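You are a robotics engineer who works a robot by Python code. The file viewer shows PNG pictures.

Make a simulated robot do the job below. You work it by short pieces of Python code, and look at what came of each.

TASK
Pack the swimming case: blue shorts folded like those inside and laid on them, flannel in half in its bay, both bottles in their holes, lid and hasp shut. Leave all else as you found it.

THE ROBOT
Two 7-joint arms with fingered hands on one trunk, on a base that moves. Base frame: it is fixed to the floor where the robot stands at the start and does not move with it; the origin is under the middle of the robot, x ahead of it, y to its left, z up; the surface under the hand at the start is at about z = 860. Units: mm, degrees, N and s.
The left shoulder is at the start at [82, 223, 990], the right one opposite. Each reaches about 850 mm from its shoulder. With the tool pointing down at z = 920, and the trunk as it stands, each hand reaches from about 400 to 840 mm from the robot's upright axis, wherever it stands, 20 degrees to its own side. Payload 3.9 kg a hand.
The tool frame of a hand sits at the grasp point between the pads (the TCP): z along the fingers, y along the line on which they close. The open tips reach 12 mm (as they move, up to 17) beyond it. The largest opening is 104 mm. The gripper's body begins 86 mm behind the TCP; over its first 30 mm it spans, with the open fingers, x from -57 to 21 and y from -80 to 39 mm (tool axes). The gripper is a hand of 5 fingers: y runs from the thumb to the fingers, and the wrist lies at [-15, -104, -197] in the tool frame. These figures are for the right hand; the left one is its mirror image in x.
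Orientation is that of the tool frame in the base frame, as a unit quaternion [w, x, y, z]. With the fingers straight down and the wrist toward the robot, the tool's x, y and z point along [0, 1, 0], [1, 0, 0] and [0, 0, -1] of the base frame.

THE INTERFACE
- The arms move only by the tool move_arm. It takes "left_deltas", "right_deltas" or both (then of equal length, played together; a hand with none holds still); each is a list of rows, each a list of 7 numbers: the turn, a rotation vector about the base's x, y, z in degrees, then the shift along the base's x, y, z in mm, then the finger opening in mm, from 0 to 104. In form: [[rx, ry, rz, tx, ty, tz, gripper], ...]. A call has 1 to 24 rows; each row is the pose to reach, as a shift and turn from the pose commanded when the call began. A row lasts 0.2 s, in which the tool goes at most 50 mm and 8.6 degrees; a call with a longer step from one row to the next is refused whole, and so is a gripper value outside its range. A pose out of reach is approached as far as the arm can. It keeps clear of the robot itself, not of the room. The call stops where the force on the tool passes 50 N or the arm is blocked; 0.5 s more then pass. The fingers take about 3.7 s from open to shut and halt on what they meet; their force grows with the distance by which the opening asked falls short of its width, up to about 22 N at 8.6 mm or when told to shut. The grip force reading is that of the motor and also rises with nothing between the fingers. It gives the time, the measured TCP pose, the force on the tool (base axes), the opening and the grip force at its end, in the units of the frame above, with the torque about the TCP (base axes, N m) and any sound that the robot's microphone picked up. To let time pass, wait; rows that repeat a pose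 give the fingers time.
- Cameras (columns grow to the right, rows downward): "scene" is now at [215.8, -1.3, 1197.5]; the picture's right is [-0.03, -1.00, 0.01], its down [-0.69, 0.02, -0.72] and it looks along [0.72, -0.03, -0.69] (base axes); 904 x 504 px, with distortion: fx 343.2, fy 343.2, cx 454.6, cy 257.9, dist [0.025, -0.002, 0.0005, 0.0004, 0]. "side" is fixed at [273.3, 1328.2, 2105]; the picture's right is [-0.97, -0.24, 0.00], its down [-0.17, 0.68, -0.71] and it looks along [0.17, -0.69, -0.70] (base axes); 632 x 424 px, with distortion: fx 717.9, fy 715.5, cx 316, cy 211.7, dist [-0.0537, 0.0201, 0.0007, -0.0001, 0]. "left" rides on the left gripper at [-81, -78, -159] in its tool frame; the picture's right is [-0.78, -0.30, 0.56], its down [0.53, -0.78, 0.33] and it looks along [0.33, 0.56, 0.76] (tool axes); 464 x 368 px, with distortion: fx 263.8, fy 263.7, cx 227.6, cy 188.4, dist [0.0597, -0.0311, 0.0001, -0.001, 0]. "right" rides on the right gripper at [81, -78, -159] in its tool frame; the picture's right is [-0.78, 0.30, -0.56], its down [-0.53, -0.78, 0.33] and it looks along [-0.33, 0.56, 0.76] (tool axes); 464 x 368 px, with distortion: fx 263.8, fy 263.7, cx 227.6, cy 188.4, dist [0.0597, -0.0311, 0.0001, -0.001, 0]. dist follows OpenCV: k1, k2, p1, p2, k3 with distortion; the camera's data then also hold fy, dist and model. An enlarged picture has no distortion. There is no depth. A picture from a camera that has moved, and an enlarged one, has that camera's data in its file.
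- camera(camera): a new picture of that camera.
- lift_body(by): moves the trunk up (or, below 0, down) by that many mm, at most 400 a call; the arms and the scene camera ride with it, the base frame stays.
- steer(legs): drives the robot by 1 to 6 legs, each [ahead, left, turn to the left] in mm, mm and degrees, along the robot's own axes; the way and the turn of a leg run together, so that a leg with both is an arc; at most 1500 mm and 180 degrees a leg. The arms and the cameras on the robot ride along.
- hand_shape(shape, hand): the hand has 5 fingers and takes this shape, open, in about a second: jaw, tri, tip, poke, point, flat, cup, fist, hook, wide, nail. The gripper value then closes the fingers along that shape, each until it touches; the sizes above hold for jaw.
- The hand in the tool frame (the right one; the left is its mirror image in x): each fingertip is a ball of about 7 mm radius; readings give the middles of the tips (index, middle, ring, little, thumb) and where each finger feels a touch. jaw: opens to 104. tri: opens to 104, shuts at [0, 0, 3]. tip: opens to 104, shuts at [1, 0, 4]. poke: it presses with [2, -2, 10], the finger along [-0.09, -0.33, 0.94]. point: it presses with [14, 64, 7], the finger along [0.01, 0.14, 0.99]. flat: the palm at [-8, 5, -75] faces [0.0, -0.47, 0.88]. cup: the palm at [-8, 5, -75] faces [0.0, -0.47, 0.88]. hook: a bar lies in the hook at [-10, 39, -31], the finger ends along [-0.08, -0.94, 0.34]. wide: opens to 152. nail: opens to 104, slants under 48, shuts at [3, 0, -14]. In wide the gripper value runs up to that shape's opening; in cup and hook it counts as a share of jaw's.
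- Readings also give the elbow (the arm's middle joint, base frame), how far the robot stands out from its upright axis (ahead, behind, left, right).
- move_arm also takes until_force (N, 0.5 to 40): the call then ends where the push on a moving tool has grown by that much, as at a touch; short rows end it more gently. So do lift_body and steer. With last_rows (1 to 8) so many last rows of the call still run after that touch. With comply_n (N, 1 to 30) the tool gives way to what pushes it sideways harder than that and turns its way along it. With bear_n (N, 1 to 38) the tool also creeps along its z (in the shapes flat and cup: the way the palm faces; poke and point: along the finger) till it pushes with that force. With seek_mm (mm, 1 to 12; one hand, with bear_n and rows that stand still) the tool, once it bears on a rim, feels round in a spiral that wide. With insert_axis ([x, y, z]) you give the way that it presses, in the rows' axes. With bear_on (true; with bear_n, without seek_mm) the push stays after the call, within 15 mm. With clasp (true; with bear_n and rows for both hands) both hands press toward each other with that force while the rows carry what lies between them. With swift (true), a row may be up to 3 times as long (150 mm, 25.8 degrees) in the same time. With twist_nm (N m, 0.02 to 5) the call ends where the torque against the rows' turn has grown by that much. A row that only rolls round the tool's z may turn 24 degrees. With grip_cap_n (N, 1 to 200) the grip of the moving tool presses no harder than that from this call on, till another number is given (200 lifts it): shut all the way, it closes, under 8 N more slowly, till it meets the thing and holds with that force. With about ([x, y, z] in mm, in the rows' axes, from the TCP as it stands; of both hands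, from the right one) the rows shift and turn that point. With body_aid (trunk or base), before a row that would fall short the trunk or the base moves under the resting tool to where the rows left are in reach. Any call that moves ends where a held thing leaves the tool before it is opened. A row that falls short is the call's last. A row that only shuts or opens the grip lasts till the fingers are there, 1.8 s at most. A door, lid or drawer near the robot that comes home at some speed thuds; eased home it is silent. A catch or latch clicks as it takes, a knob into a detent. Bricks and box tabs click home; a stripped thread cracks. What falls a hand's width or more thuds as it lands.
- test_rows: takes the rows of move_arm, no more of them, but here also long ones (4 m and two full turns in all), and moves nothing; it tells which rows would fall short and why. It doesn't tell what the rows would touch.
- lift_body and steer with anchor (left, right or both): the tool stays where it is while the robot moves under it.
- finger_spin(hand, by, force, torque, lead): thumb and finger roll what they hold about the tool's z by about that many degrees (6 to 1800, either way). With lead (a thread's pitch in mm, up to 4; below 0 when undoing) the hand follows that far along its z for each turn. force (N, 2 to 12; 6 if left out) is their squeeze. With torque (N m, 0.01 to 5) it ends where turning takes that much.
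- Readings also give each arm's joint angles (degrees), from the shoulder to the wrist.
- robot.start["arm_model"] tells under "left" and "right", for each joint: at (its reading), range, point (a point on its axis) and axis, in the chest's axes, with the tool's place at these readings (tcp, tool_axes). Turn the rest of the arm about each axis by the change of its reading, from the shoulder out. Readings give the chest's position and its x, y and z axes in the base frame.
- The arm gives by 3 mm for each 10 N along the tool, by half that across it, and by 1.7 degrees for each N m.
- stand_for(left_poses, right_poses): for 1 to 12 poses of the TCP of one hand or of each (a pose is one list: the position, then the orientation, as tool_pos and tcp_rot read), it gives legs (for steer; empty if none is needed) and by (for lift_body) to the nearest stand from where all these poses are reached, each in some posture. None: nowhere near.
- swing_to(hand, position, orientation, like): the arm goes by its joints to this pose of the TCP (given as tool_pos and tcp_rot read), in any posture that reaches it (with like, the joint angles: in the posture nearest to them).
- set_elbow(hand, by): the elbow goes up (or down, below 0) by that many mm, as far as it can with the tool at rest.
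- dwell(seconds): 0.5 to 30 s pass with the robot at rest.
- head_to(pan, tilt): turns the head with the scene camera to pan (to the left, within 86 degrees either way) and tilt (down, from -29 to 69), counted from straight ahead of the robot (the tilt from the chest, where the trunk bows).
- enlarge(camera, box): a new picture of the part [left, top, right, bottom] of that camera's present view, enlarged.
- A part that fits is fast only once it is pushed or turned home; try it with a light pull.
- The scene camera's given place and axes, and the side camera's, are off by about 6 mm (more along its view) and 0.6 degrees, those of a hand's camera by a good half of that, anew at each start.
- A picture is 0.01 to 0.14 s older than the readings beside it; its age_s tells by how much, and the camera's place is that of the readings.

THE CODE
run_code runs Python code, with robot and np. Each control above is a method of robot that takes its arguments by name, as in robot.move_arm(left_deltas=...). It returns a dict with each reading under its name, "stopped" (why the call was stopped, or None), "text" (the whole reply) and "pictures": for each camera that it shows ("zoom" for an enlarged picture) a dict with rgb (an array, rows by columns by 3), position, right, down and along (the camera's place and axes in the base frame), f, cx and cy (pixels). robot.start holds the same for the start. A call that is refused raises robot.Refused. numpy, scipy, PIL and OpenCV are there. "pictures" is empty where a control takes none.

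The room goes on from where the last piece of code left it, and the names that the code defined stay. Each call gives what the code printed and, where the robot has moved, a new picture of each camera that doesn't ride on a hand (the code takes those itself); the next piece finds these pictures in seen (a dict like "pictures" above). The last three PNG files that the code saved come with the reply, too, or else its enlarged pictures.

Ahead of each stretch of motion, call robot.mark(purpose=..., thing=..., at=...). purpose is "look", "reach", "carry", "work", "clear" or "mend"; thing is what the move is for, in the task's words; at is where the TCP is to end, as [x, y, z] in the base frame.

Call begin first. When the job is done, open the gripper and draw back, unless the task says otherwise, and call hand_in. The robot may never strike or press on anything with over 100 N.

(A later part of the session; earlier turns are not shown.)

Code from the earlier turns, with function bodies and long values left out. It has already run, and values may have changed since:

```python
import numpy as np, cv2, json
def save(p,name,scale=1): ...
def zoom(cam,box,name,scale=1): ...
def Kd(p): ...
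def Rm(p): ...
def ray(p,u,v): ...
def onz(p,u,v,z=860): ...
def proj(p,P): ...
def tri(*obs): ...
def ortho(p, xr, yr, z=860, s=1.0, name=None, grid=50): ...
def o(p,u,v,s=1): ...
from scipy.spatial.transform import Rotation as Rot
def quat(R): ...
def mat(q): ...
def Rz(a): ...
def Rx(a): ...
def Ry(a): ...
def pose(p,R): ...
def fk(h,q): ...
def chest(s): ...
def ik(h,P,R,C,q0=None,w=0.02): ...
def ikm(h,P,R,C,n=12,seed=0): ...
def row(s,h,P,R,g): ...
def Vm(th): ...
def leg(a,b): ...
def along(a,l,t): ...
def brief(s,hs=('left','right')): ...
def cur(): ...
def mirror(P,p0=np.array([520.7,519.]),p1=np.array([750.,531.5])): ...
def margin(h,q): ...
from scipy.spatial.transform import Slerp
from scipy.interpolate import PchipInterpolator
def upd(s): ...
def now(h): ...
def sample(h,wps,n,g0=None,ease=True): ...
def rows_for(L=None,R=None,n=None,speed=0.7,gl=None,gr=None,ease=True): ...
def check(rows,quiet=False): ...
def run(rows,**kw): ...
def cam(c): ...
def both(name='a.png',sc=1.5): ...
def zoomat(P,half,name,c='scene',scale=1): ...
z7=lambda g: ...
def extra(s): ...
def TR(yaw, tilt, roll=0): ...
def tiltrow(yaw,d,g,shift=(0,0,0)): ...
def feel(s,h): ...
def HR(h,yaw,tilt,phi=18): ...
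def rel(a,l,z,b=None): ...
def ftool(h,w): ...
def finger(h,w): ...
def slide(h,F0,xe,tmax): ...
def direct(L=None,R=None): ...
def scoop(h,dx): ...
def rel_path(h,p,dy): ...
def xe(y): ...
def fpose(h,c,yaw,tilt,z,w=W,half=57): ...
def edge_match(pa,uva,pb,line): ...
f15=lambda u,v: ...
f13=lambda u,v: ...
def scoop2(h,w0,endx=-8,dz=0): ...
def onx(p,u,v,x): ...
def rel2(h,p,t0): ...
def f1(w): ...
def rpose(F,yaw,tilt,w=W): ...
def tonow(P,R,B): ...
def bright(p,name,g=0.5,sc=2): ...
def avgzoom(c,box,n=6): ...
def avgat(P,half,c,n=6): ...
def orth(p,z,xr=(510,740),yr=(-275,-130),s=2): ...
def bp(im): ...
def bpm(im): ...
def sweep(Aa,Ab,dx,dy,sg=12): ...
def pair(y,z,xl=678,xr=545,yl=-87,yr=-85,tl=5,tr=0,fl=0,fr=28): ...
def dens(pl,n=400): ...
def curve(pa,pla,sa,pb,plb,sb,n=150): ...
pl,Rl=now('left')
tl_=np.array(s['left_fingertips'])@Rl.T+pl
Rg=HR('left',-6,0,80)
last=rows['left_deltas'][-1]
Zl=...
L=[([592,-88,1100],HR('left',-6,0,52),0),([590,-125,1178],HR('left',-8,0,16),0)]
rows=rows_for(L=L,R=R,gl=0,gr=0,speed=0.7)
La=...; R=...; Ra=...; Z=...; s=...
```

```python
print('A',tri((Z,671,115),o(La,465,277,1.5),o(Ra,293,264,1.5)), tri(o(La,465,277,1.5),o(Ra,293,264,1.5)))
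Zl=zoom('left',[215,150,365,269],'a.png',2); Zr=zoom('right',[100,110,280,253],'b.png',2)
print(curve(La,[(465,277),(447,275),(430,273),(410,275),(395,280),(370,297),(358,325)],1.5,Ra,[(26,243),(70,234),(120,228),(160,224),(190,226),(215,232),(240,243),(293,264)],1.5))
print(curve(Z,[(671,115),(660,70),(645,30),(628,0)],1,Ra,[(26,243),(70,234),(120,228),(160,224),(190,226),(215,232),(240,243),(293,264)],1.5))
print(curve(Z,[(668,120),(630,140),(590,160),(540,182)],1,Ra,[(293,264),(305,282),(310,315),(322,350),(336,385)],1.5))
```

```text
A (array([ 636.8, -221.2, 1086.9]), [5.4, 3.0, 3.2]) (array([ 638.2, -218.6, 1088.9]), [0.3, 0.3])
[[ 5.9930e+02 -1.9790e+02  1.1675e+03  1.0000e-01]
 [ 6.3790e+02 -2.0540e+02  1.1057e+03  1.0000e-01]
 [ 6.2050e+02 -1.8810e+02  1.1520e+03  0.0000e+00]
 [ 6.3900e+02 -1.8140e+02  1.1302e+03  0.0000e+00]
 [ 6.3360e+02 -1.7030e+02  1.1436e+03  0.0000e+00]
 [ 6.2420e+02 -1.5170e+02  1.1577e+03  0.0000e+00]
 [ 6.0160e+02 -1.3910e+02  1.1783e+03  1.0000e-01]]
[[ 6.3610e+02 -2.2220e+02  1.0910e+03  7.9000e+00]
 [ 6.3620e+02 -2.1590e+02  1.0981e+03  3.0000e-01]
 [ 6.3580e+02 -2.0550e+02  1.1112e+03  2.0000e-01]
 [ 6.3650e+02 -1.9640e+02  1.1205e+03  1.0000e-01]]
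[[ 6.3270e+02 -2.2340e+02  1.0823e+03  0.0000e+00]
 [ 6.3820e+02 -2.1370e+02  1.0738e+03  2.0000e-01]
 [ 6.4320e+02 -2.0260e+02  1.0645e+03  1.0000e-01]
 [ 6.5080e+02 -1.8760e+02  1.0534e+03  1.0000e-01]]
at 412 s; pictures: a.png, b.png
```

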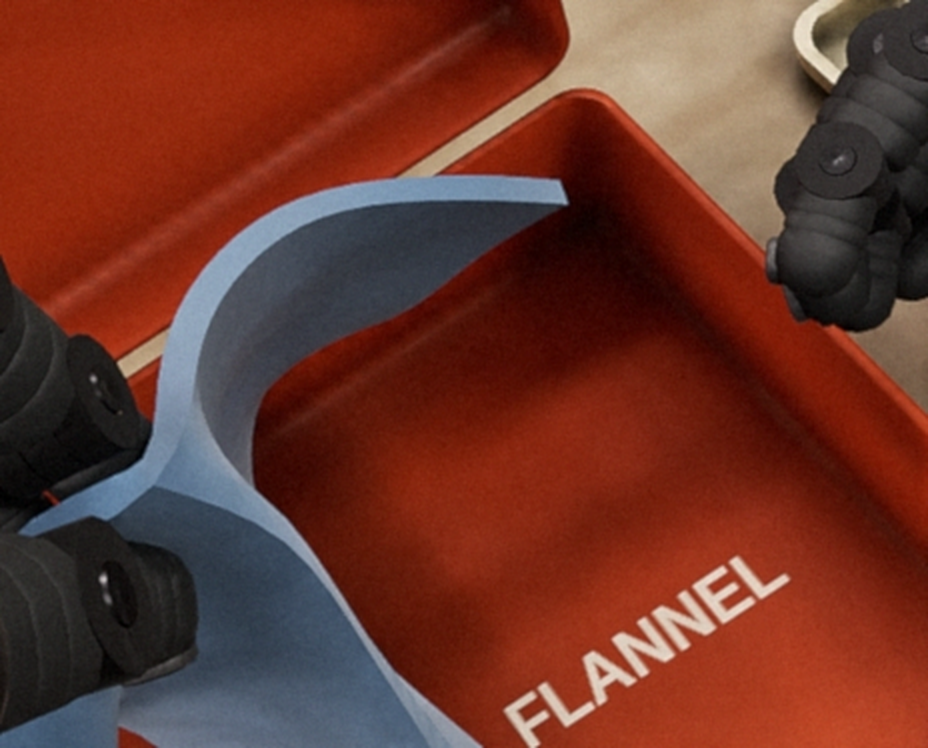

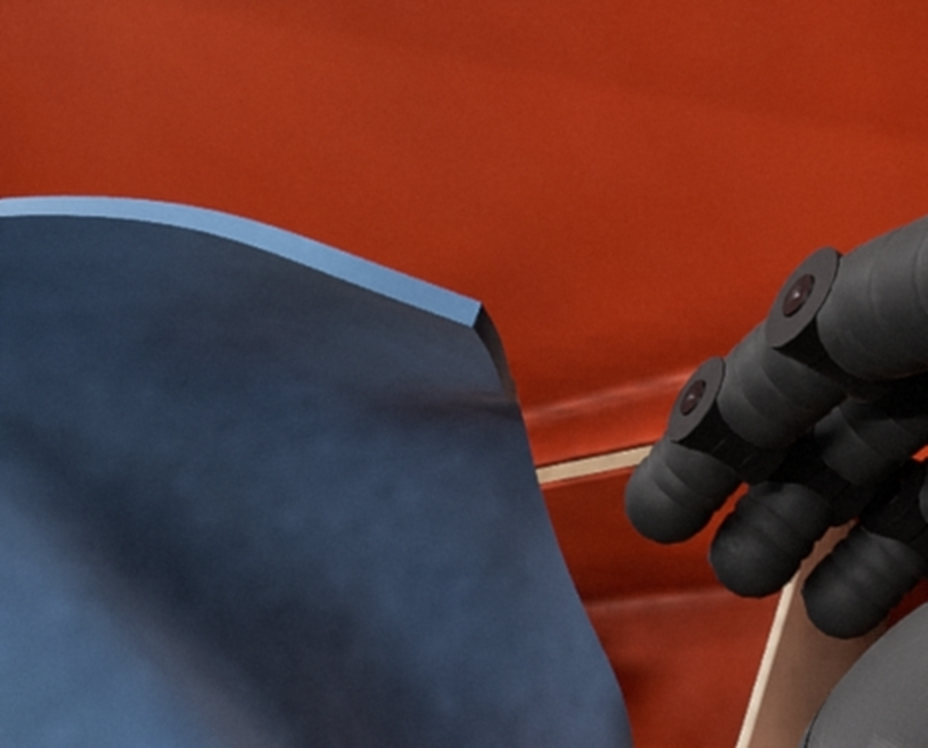

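```python
Rg=HR('right',-8,12,76)
R=[([620,-252,1098],HR('right',-3,7,76),40),([635,-220,1106],Rg,40),([644,-186,1100],Rg,34)]
rows=rows_for(R=R,n=7); last=rows['right_deltas'][-1]; rows['right_deltas']+=[last[:6]+[0]]
robot.mark(purpose='mend',thing='flannel',at=[644,-186,1100])
if check(rows):
    s=run(rows); feel(s,'right')
    Z=zoomat([620,-170,1100],120,'a.png')
    La,Ra=both('b.png')
```

```text
TEST: every row is in reach
right fingertips at the last pose, as now bent (base frame): [[670.0, -184.0, 1110.0], [673.0, -189.0, 1094.0], [676.0, -197.0, 1079.0], [678.0, -213.0, 1069.0], [619.0, -180.0, 1093.0]]
t 415.4 stopped None base [31.7, -30.9, -0.5] chest [76.5, -32.6, 1000.7]
  right [644.1, -186.3, 1100.0] [-0.34, 0.548, 0.563, 0.516] F [1.5, -2.9, -0.6] w 0.0 g 22.0 q [128.4, 62.7, -98.8, 102.3, -62.1, 13.8, -122.5]
   tilt 12.0 T [0.07, -0.02, 0.4] Ttool [ 0.36  0.15 -0.1 ] meanF None touch None 
   tips [[8.8, 5.5, 5.6], [-11.5, 3.1, 4.2], [-28.1, -1.3, 1.1], [-41.6, 1.5, -12.0], [0.5, -8.6, 3.9]]
at 417 s; pictures: scene, side, a.png, b.png
```

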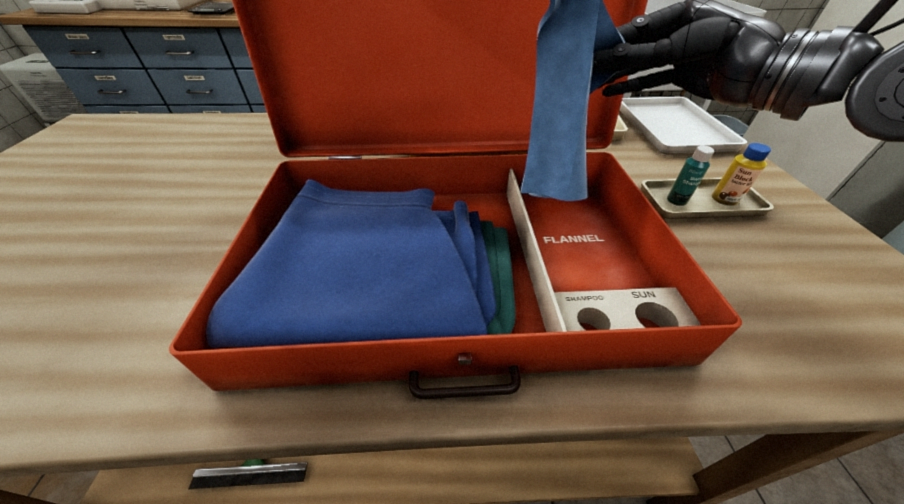

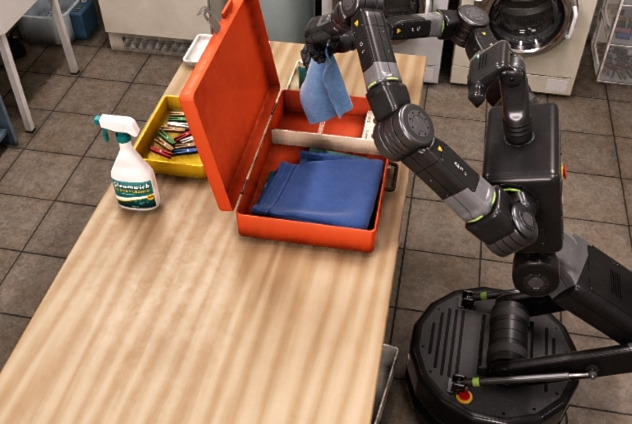

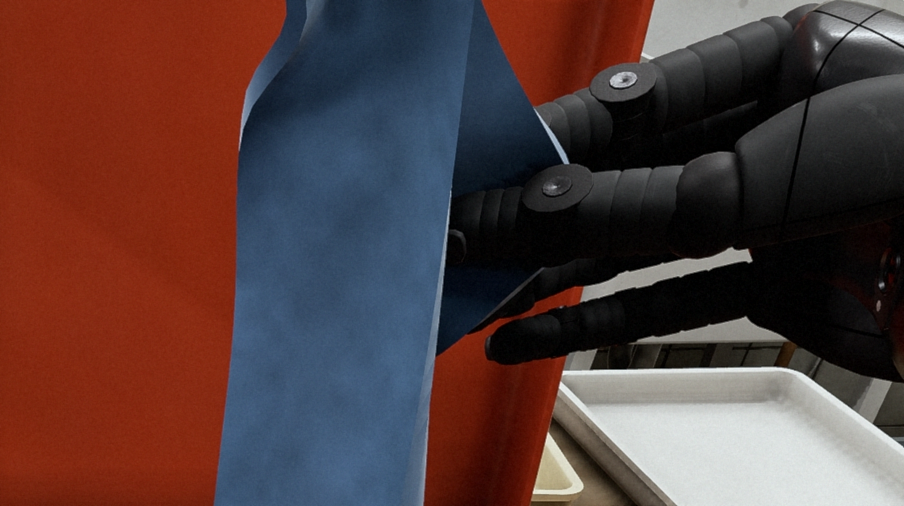

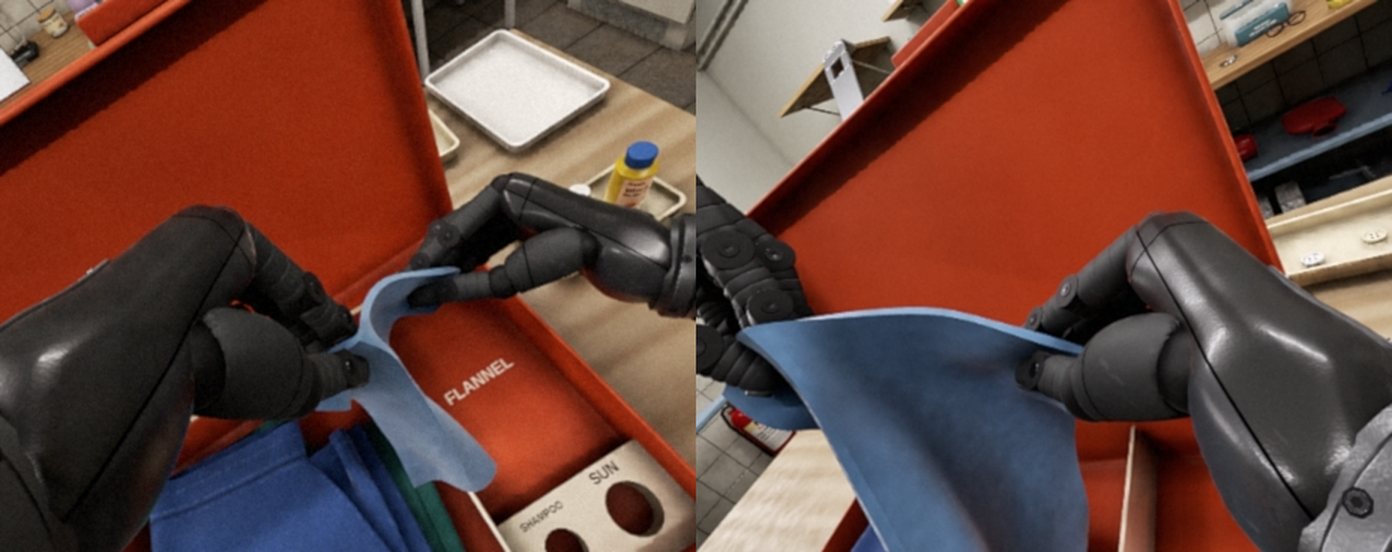

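```python
SPH=np.array([(7,5,4,7),(8,17,-10,9),(10,33,-33,10),(11,28,-76,12),(-11,5,4,7),(-11,19,-10,9),(-11,36,-36,10),(-10,28,-80,12),(-28,3,1,7),(-28,18,-14,9),(-29,33,-38,10),(-29,26,-80,12),
(-43,4,-12,7),(-45,15,-25,8),(-47,27,-45,9),(-46,22,-82,12),(0,-8,3,7),(0,-22,-14,9),(0,-32,-28,9),(0,-42,-42,11),(0,-50,-60,15),(0,-58,-80,20),(-17,-5,-100,40),(-15,-65,-150,40),(-15,-104,-197,55),(81,-78,-159,26),(45,-85,-165,12)],float)
def spheres(h,P,R,w=0):
    S=SPH.copy(); k=np.clip(1+S[:,2]/80,0,1)*w/2
    S[:16,1]+=k[:16]; S[16:22,1]-=k[16:22]
    if h=='left': S[:,0]*=-1
    return S[:,:3]@R.T+np.array(P,float),S[:,3]
CO=np.array([430.,-296,0]); RC=Rz(2.8)
def tocase(X): return (X-CO)@RC
def dbox(X,lo,hi): return np.linalg.norm(np.maximum(0,np.maximum(np.array(lo)-X,X-np.array(hi))),axis=1)
BOX={'front':((0,0,860),(4,506,933)),'far':((320,0,860),(324,506,933)),'right':((0,0,860),(324,4,933)),'div':((0,149,860),(324,154,911)),'rack':((0,0,860),(81,150,893)),'floor':((0,0,850),(324,506,866)),'shorts':((0,200,860),(260,506,922))}
def clear(h,P,R,w=0,lid=True):
    X,r=spheres(h,P,R,w); Y=tocase(X); out={k:(dbox(Y,*b)-r).min() for k,b in BOX.items()}
    if lid:
        d=(326+(Y[:,2]-935)*0.27-Y[:,0])*0.965-r; m=(Y[:,2]>935)&(Y[:,2]-r<1250)&(Y[:,1]>-r)
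        out['lid']=d[m].min() if m.any() else 999
    k=min(out,key=out.get); return k,round(out[k]),{a:round(b) for a,b in out.items() if b<20}
def hh(a,b):
    X,r=spheres('left',*a[:2]); Y,q=spheres('right',*b[:2]); return round((np.linalg.norm(X[:,None]-Y[None],axis=2)-r[:,None]-q[None]).min())
def pair(y,z,tl=15,tr=0,xl=685,xr=549,yl=-80,yr=-82,fl=-6,fr=33,dzr=0):
    return (np.array([xl,y+0.048*(xl-617),z]),HR('left',yl,tl,fl),0),(np.array([xr,y+0.048*(xr-617),z+dzr]),HR('right',yr,tr,fr),0)
C=chest(s); ql=np.array([120,-10,-70,40,100,-75,-40.]); qr=np.array([155,20,-120,105,-85,100,-20.])
for y,z,tl,tr in ((-165,1110,18,0),(-160,1050,18,0),(-210,1012,18,0),(-255,962,18,0),(-220,938,18,5),(-193,912,15,8)):
    a,b=pair(y,z,tl,tr)
    q1,e1,a1,p1=ik('left',a[0],a[1],C,ql); q2,e2,a2,p2=ik('right',b[0],b[1],C,qr)
    print(y,z,'L',q1.round().astype(int),round(e1,1),clear('left',*a)[2],'R',q2.round().astype(int),round(e2,1),clear('right',*b)[2],'hands',hh(a,b))
```

```text
-165 1110 L [130 -14 -59   8 110 -78 -51] 0.6 {} R [ 165   19 -112   97  -81  104  -27] 0.0 {} hands 32
-160 1050 L [117  -1 -62  39 105 -69 -39] 0.0 {} R [ 161   20 -114  105  -83  101  -18] 0.0 {} hands 32
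-210 1012 L [115  -8 -64  35 104 -65 -40] 0.0 {} R [ 160   28 -119  114  -88   97  -16] 0.0 {} hands 32
-255 962 L [111 -14 -65  29 103 -59 -42] 0.0 {} R [ 157   35 -124  122  -96   94  -13] 0.0 {'right': 17} hands 32
-220 938 L [106  -5 -67  44 100 -58 -38] 0.0 {} R [ 153   25 -124  122  -96   96   -6] 0.0 {} hands 23
-193 912 L [104  -1 -68  49  99 -59 -37] 0.0 {'far': 12, 'div': 18, 'lid': 17} R [ 149   18 -125  120  -97   97    0] 0.0 {'rack': -1} hands 15
at 417 s; pictures: none, as the robot has not moved
```

```python
a,b=pair(-168,1112,18,0,fr=31)
L=[([611,-102,1150],HR('left',-10,5,8),0),([660,-116,1130],HR('left',-42,12,0),0),a]
R=[([623,-226,1122],HR('right',-10,8,52),0),([574,-218,1125],HR('right',-44,3,36),0),b]
def both_rows(L,R,n,gl=0,gr=0):
    # both hands pass their waypoints at the same moments
    K=len(L); out={}; seg=np.zeros(K)
    for h,w in (('left',L),('right',R)):
        p,Rr=now(h); Ps=[p]+[np.array(x[0],float) for x in w]; Rs=[Rr]+[x[1] for x in w]
        seg=np.maximum(seg,[max(np.linalg.norm(Ps[i+1]-Ps[i])/50,np.degrees(Rot.from_matrix(Rs[i+1]@Rs[i].T).magnitude())/8.6,1e-3) for i in range(K)])
    t=np.r_[0,np.cumsum(seg)]; t/=t[-1]; u=np.arange(1,n+1)/n; u=np.clip(0.5*u+0.5*(3*u*u-2*u**3),0,1); res={}
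    for h,w,g in (('left',L,gl),('right',R,gr)):
        p,Rr=now(h); P=PchipInterpolator(t,np.array([p]+[x[0] for x in w],float))(u); Rs=Slerp(t,Rot.from_matrix(np.array([Rr]+[x[1] for x in w])))(u).as_matrix(); G=np.interp(u,t,[g]+[x[2] for x in w])
        res[h]=[(P[i],Rs[i],float(G[i])) for i in range(n)]
    return res['left'],res['right']
Lw,Rw=both_rows(L,R,17)
print([(round(np.linalg.norm(x[0]-y[0])),hh(x,y),clear('left',*x)[1],clear('right',*y)[1]) for x,y in zip(Lw,Rw)])
rows=direct(Lw,Rw)
robot.mark(purpose='carry',thing='flannel',at=[float(x) for x in a[0]])
if check(rows):
    s=run(rows,grip_cap_n=12)
    Z=zoomat([617,-170,1000],190,'a.png')
    La,Ra=both('b.png')
    Zs=zoomat([617,-170,1010],75,'c.png',c='side',scale=1.5)
```

```text
[(112, 84, 171, 112), (115, 86, 167, 119), (120, 91, 162, 127), (126, 97, 156, 137), (127, 92, 150, 146), (125, 78, 140, 158), (124, 64, 129, 163), (125, 53, 117, 166), (129, 43, 106, 169), (133, 35, 97, 172), (135, 36, 90, 174), (134, 36, 84, 176), (134, 35, 78, 178), (133, 33, 74, 181), (133, 31, 71, 183), (135, 29, 68, 180), (136, 28, 67, 178)]
TEST: left hand would fall short: row 17 (row 17: joint 4 at its end (1 is at the shoulder); short by 4.0 mm and 2.0 degrees; no clear posture reaches the last pose from here; it does with the base 100.0 mm ahead and 0.0 to the left; it does with the tool turned by [-9.0, -12.0, 2.0] degrees about the base axes; with body_aid the robot looks for a place from which the rows are in reach)
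left fingertips at the last pose, as now bent (base frame): [[680.0, -171.0, 1108.0], [696.0, -166.0, 1110.0], [711.0, -157.0, 1115.0], [725.0, -153.0, 1128.0], [683.0, -158.0, 1106.0]]
right fingertips at the last pose, as now bent (base frame): [[558.0, -177.0, 1111.0], [541.0, -175.0, 1102.0], [525.0, -173.0, 1097.0], [507.0, -179.0, 1101.0], [550.0, -164.0, 1108.0]]
at 417 s; pictures: scene, side
```

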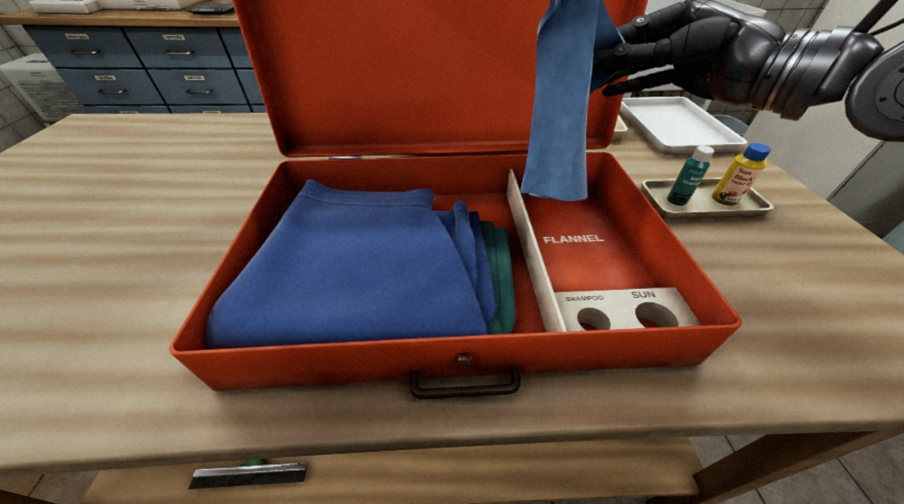

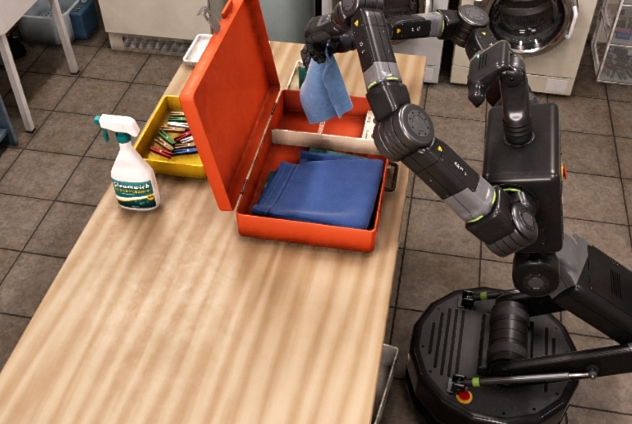

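```python
a,b=pair(-166,1078,20,0,fr=31)
L=[([611,-102,1150],HR('left',-10,5,8),0),([656,-118,1125],HR('left',-42,14,0),0),([678,-160,1104],HR('left',-72,21,-5),0),a]
R=[([623,-226,1122],HR('right',-10,8,52),0),([570,-220,1122],HR('right',-44,3,36),0),([545,-183,1104],HR('right',-75,0,32),0),b]
Lw,Rw=both_rows(L,R,18)
print([(round(np.linalg.norm(x[0]-y[0])),hh(x,y)) for x,y in zip(Lw,Rw)])
rows=direct(Lw,Rw)
robot.mark(purpose='carry',thing='flannel',at=[float(x) for x in a[0]])
if check(rows):
    s=run(rows,grip_cap_n=12)
    Z=zoomat([617,-170,980],190,'a.png')
    La,Ra=both('b.png')
    Zs=zoomat([617,-170,990],75,'c.png',c='side',scale=1.5)
```

```text
[(112, 84), (114, 86), (119, 90), (125, 96), (128, 97), (126, 82), (124, 70), (124, 58), (127, 49), (131, 42), (134, 39), (134, 39), (132, 36), (131, 34), (133, 33), (135, 35), (136, 34), (136, 33)]
TEST: every row is in reach
left fingertips at the last pose, as now bent (base frame): [[680.0, -169.0, 1075.0], [696.0, -164.0, 1076.0], [711.0, -155.0, 1081.0], [725.0, -150.0, 1094.0], [683.0, -156.0, 1072.0]]
right fingertips at the last pose, as now bent (base frame): [[558.0, -175.0, 1077.0], [541.0, -173.0, 1068.0], [525.0, -171.0, 1063.0], [507.0, -177.0, 1067.0], [550.0, -162.0, 1074.0]]
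t 421.8 stopped None base [31.7, -30.9, -0.5] chest [76.6, -31.5, 1000.8]
  left [684.5, -162.4, 1077.9] [0.167, 0.98, 0.091, 0.066] F [-2.6, 0.4, -0.4] w 0.0 g 12.2 q [122.7, -3.4, -69.0, 32.5, 115.9, -68.3, -42.1]
  right [548.6, -168.4, 1078.3] [-0.021, 0.962, 0.068, 0.265] F [1.9, -1.2, -1.4] w 0.0 g 11.8 q [157.0, 22.4, -106.3, 101.0, -84.7, 108.9, -24.1]
at 423 s; pictures: scene, side, a.png, b.png, c.png
```

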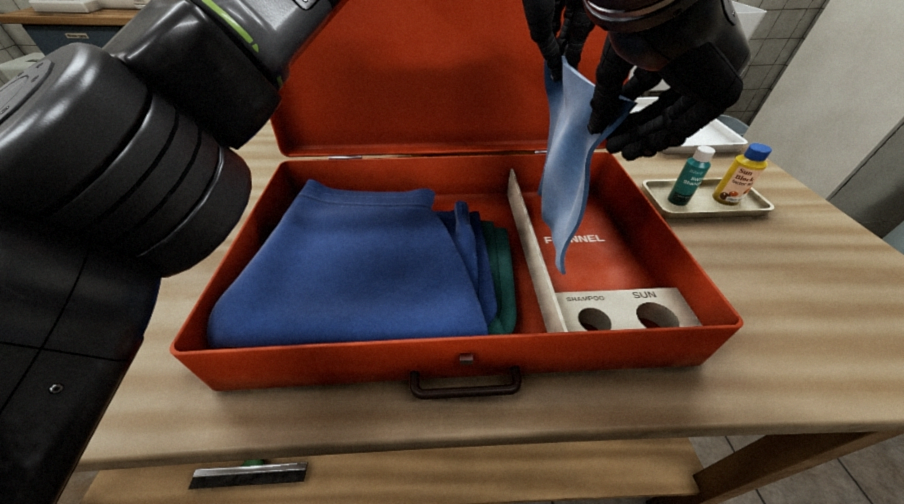

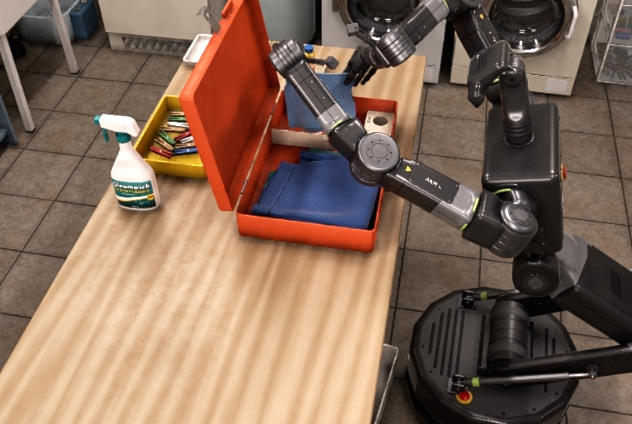

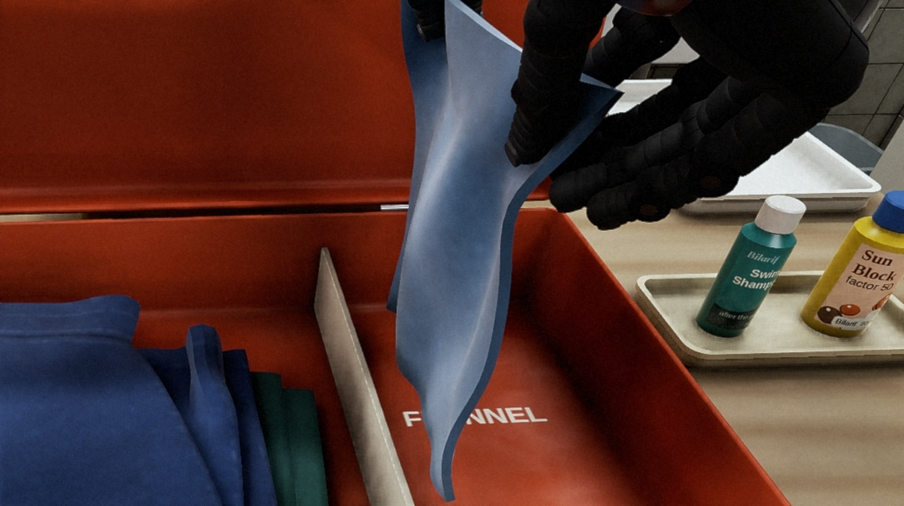

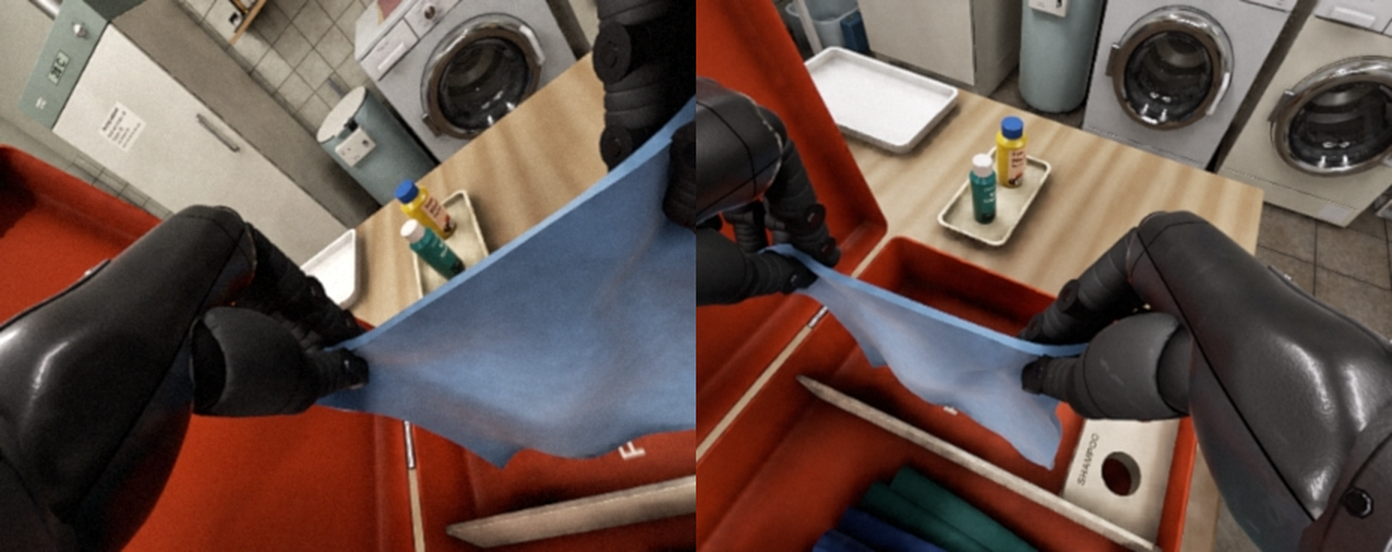

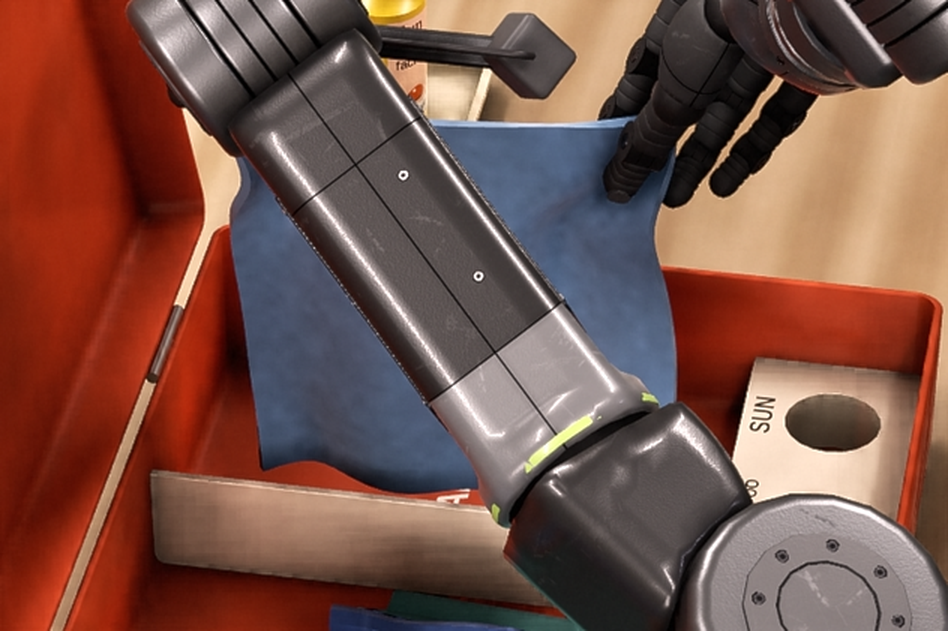

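```python
print('far bottom',tri((Z,392,308),o(Ra,177,367,1.5),o(La,503,467,1.5)))
print('near bottom',tri((Z,449,500),o(Ra,354,467,1.5)))
print('near top',tri((Z,620,92),o(Zs,690,110,1.5)))
pl,Rl=now('left'); pr,Rr=now('right')
# held edge: rays onto the vertical plane through both TCPs
n=np.cross(pl-pr,[0,0,1]); n/=np.linalg.norm(n)
def onpl(p,u,v):
    o_,r=ray(p,u,v); return (o_+r*((pl-o_)@n)/(r@n)).round()
print('top edge L',[onpl(*o(La,u,v,1.5)) for u,v in ((360,335),(480,266),(600,185),(690,105))])
print('top edge R',[onpl(*o(Ra,u,v,1.5)) for u,v in ((100,255),(200,295),(300,335),(360,352))])
print('side',[onpl(*o(Zs,u,v,1.5)) for u,v in ((430,122),(630,120),(232,220),(263,468),(450,490),(677,380),(657,230))])
print('mid bottom',[onz(*o(Ra,u,v,1.5),895).round() for u,v in ((177,367),(190,365),(225,393),(265,402),(300,432),(330,452),(354,467))])
```

```text
far bottom (array([ 703.4, -169.2,  889. ]), [0.8, 1.4, 1.2])
near bottom (array([ 517.4, -160.6,  905.5]), [1.3, 1.3])
near top (array([ 533.8, -182. , 1093.5]), [4.0, 4.0])
top edge L [array([ 670., -163., 1085.]), array([ 608., -166., 1086.]), array([ 565., -168., 1091.]), array([ 539., -169., 1099.])]
top edge R [array([ 685., -162., 1079.]), array([ 625., -165., 1081.]), array([ 569., -167., 1084.]), array([ 540., -169., 1093.])]
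side [array([ 636., -165., 1088.]), array([ 555., -168., 1099.]), array([ 720., -161., 1029.]), array([ 710., -161.,  902.]), array([ 627., -165.,  902.]), array([ 531., -169.,  975.]), array([ 542., -169., 1048.])]
mid bottom [array([ 699., -168.,  895.]), array([ 690., -175.,  895.]), array([ 647., -168.,  895.]), array([ 611., -177.,  895.]), array([ 570., -168.,  895.]), array([ 540., -165.,  895.]), array([ 517., -164.,  895.])]
at 423 s; pictures: none, as the robot has not moved
```

```python
def LP(y,z,tl=18,x=689): return (np.array([x,y,z],float),HR('left',-80,tl,-6),0)
def RP(y,z,tl=0,x=556,f=31): return (np.array([x,y,z],float),HR('right',-82,tl,f),0)
L=[LP(-146,1072,20),LP(-150,1056),LP(-178,1039,17),LP(-216,1005,17,690),LP(-250,968,18,691)]
R=[RP(-163,1058),RP(-166,1042),RP(-190,1025),RP(-224,991,0,557),RP(-257,955,0,558)]
Lw,Rw=both_rows(L,R,14)
print([(round(np.linalg.norm(x[0]-y[0])),hh(x,y),clear('left',*x)[1],clear('right',*y)[1]) for x,y in zip(Lw,Rw)])
rows=direct(Lw,Rw)
robot.mark(purpose='work',thing='flannel',at=[691,-250,968])
if check(rows):
    s=run(rows)
    Z=zoomat([617,-210,900],130,'a.png')
    La,Ra=both('b.png')
```

```text
[(135, 31, 55, 141), (135, 29, 52, 132), (135, 24, 50, 121), (135, 21, 47, 111), (134, 19, 46, 107), (134, 17, 44, 106), (134, 17, 42, 94), (134, 16, 40, 80), (134, 15, 37, 66), (134, 16, 35, 52), (134, 16, 33, 39), (134, 17, 30, 28), (134, 17, 29, 19), (134, 18, 27, 12)]
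TEST: every row is in reach
left fingertips at the last pose, as now bent (base frame): [[685.0, -256.0, 964.0], [702.0, -249.0, 966.0], [717.0, -243.0, 971.0], [731.0, -238.0, 984.0], [690.0, -243.0, 962.0]]
right fingertips at the last pose, as now bent (base frame): [[567.0, -261.0, 953.0], [551.0, -263.0, 944.0], [535.0, -260.0, 939.0], [517.0, -265.0, 943.0], [556.0, -251.0, 949.0]]
t 426.0 stopped None base [31.7, -30.9, -0.5] chest [77.3, -32.6, 1000.0]
  left [691.8, -250.6, 968.2] [0.149, 0.982, 0.096, 0.066] F [-0.9, 0.3, -0.4] w 0.0 g 11.9 q [116.3, -16.0, -78.8, 23.0, 119.7, -57.9, -46.8]
  right [558.4, -257.5, 954.5] [-0.016, 0.962, 0.066, 0.264] F [0.0, -1.6, -0.6] w 0.0 g 11.7 q [149.6, 37.4, -117.1, 119.7, -99.0, 100.3, -16.6]
at 426 s; pictures: scene, side, a.png, b.png
```

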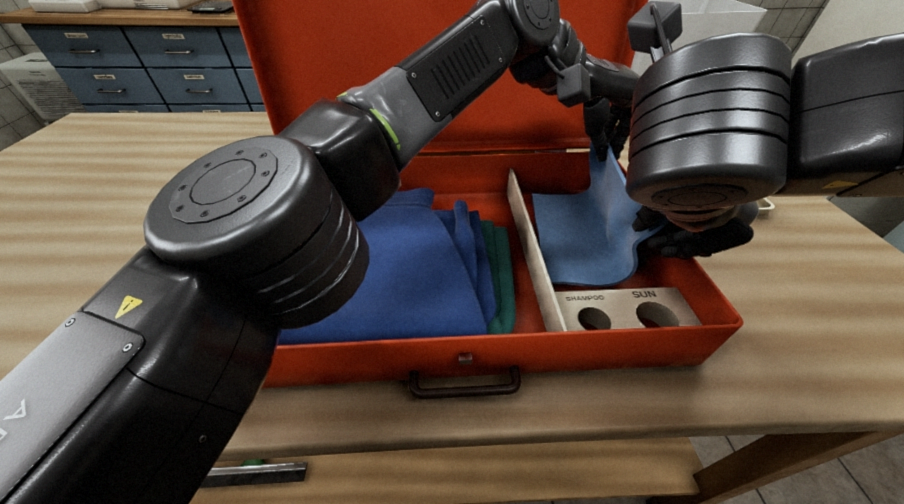

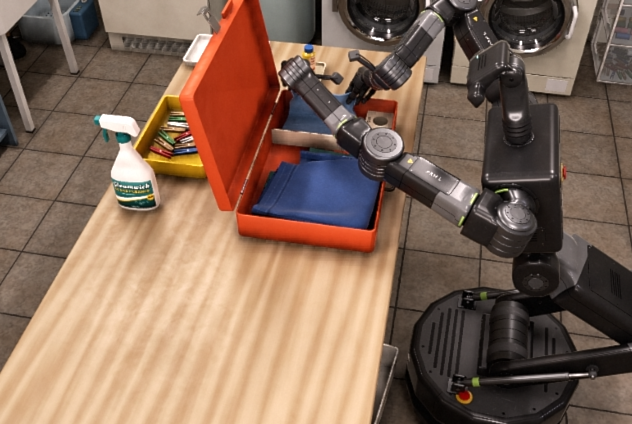

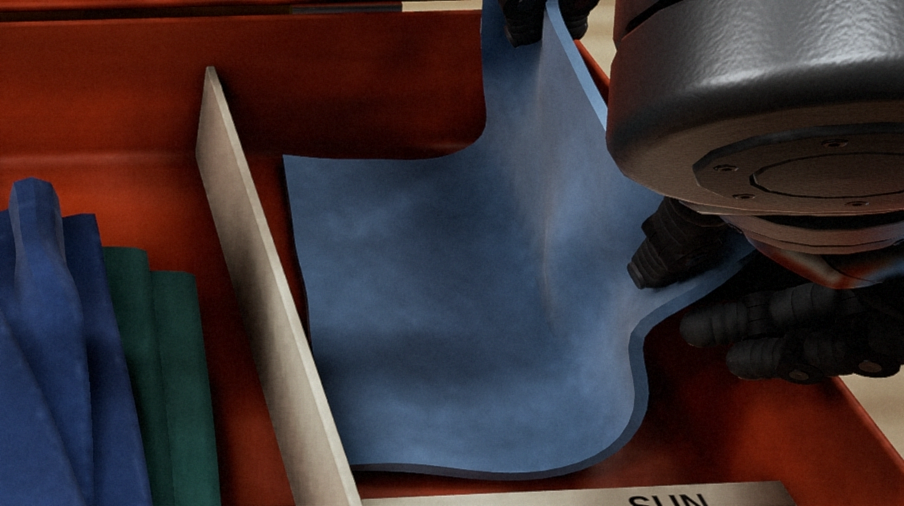

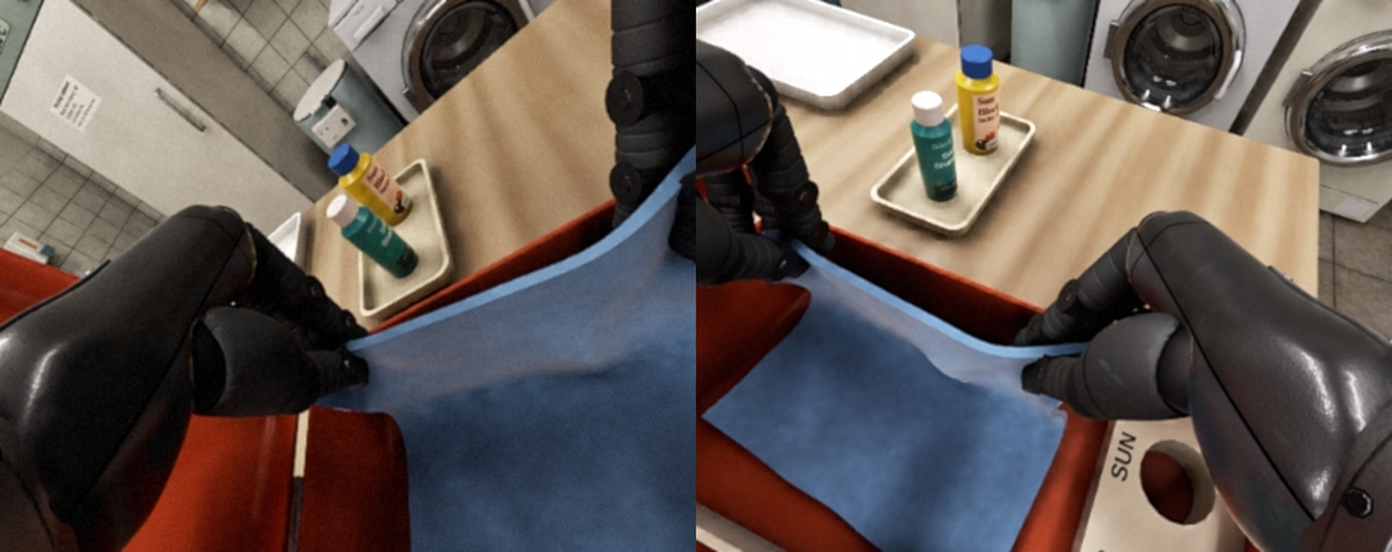

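```python
print('far corner',tri((Z,284,155),o(Ra,6,415,1.5)))
print('edge',[onz(*o(Ra,u,v,1.5),870).round() for u,v in ((6,415),(60,455),(120,497),(170,530),(190,551))])
print('edge scene',[onz(Z,u,v,870).round() for u,v in ((284,155),(296,255),(310,330))])
print('far side',[onz(*o(Ra,u,v,1.5),870).round() for u,v in ((6,415),(50,372),(95,330))],[onz(Z,u,v,870).round() for u,v in ((350,160),(430,160))])
print('near side',[onz(*o(Ra,u,v,1.5),870).round() for u,v in ((350,470),(335,520),(325,551))],[onz(Z,u,v,870).round() for u,v in ((355,462),(420,463),(500,473),(560,468))])
BL=zoom('left',[200,80,320,195],'a.png',2); BR=zoom('right',[110,20,260,150],'b.png',2)
```

```text
far corner (array([ 735.4, -168.2,  865.2]), [2.1, 2.1])
edge [array([ 730., -170.,  870.]), array([ 686., -167.,  870.]), array([ 641., -164.,  870.]), array([ 607., -163.,  870.]), array([ 591., -160.,  870.])]
edge scene [array([ 730., -165.,  870.]), array([ 655., -158.,  870.]), array([ 607., -155.,  870.])]
far side [array([ 730., -170.,  870.]), array([ 729., -201.,  870.]), array([ 727., -236.,  870.])] [array([ 726., -196.,  870.]), array([ 726., -233.,  870.])]
near side [array([ 531., -231.,  870.]), array([ 528., -204.,  870.]), array([ 527., -189.,  870.])] [array([ 536., -158.,  870.]), array([ 535., -182.,  870.]), array([ 530., -209.,  870.]), array([ 532., -232.,  870.])]
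at 426 s; pictures: a.png, b.png
```

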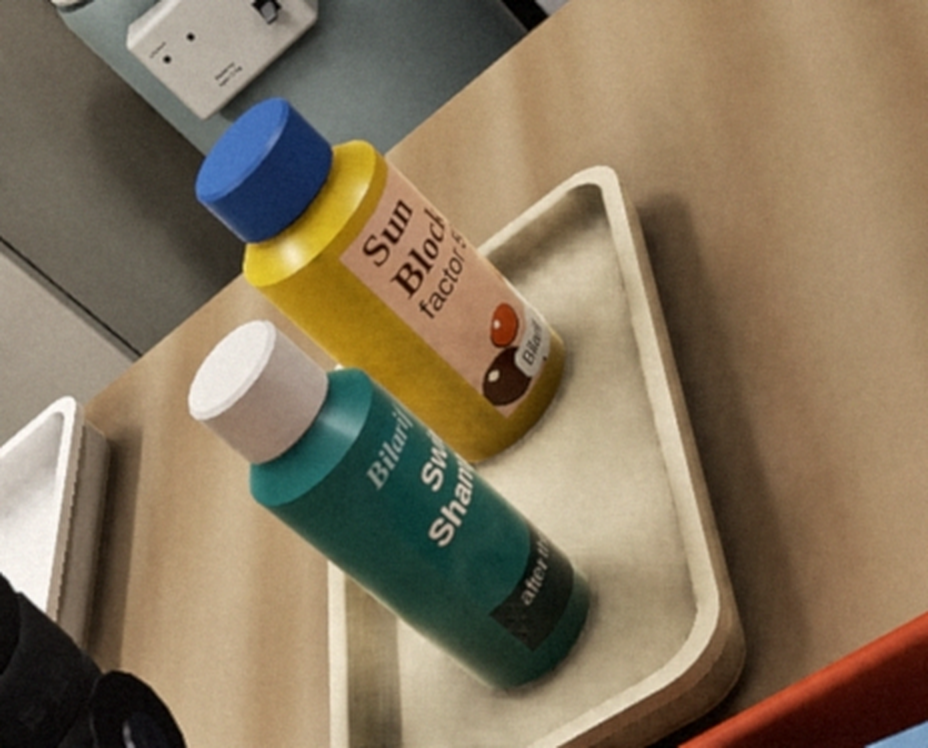

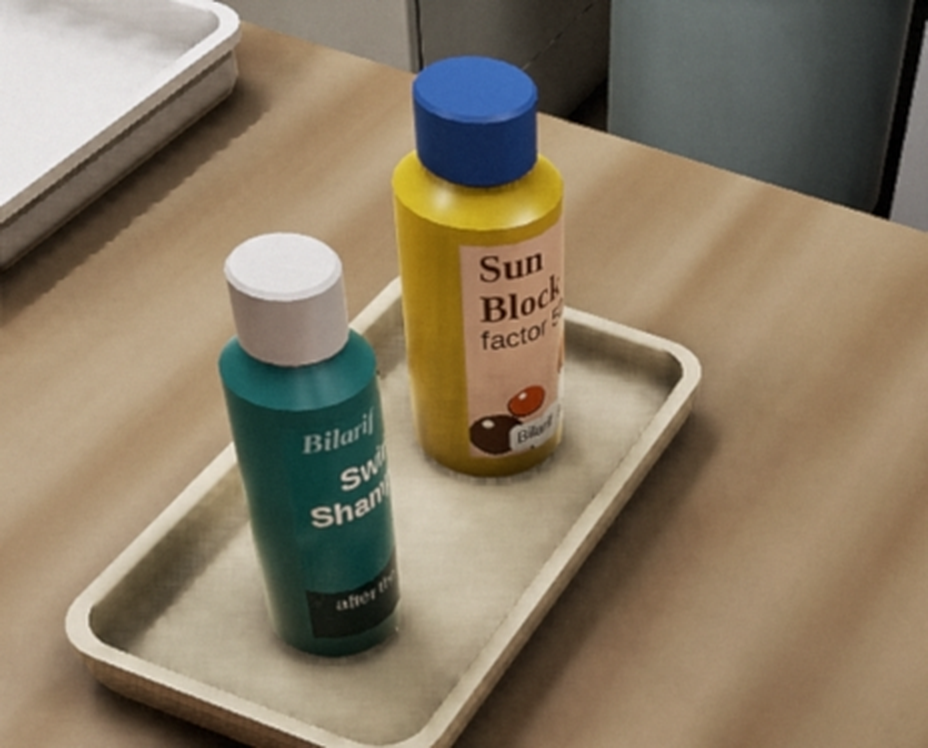

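```python
capS=tri(o(BL,234,370,2),o(BR,283,265,2)); capU=tri(o(BL,242,150,2),o(BR,475,86,2)); print('caps',capS,capU)
L=[LP(-226,954,18,691),LP(-205,935,17,691),LP(-193,916,16,690)]
R=[RP(-234,942,0,558),RP(-212,926,2,559,30),RP(-199,911,4,560,29)]
Lw,Rw=both_rows(L,R,8)
print([(round(np.linalg.norm(x[0]-y[0])),hh(x,y),clear('left',*x)[:2],clear('right',*y)[:2]) for x,y in zip(Lw,Rw)])
rows=direct(Lw,Rw)
robot.mark(purpose='work',thing='flannel',at=[690,-193,916])
if min(clear('left',*x)[1] for x in Lw)>=4 and min(clear('right',*x)[1] for x in Rw)>=3 and check(rows):
    s=run(rows)
    Z=zoomat([617,-200,890],110,'a.png')
    La,Ra=both('b.png')
    Zs=zoomat([617,-200,900],60,'c.png',c='side',scale=1.5)
```

```text
caps (array([ 724.4, -412.8,  951.2]), [1.5, 1.5]) (array([ 728. , -494.9,  951.2]), [1.4, 1.4])
[(134, 16, ('lid', 26), ('right', 12)), (134, 17, ('lid', 25), ('right', 15)), (134, 19, ('lid', 23), ('right', 21)), (133, 16, ('lid', 20), ('right', 22)), (133, 13, ('lid', 18), ('rack', 19)), (132, 10, ('far', 13), ('rack', 14)), (131, 7, ('far', 8), ('rack', 9)), (130, 6, ('far', 7), ('rack', 6))]
TEST: every row is in reach
left fingertips at the last pose, as now bent (base frame): [[683.0, -198.0, 912.0], [701.0, -192.0, 914.0], [715.0, -185.0, 919.0], [729.0, -181.0, 932.0], [688.0, -185.0, 910.0]]
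right fingertips at the last pose, as now bent (base frame): [[568.0, -203.0, 910.0], [553.0, -205.0, 901.0], [536.0, -202.0, 896.0], [518.0, -208.0, 901.0], [557.0, -193.0, 905.0]]
t 429.0 stopped None base [31.7, -30.9, -0.5] chest [76.9, -31.7, 1001.1]
  left [689.3, -190.8, 916.5] [0.136, 0.984, 0.094, 0.063] F [-0.4, 0.5, -0.4] w 0.0 g 12.1 q [111.0, 0.0, -83.5, 47.2, 117.1, -51.8, -40.7]
  right [559.7, -198.4, 911.1] [0.014, 0.963, 0.078, 0.256] F [-0.2, -1.5, -0.7] w 0.0 g 12.2 q [142.4, 24.6, -116.8, 117.1, -98.8, 101.7, -7.0]
at 429 s; pictures: scene, side, a.png, b.png, c.png
```

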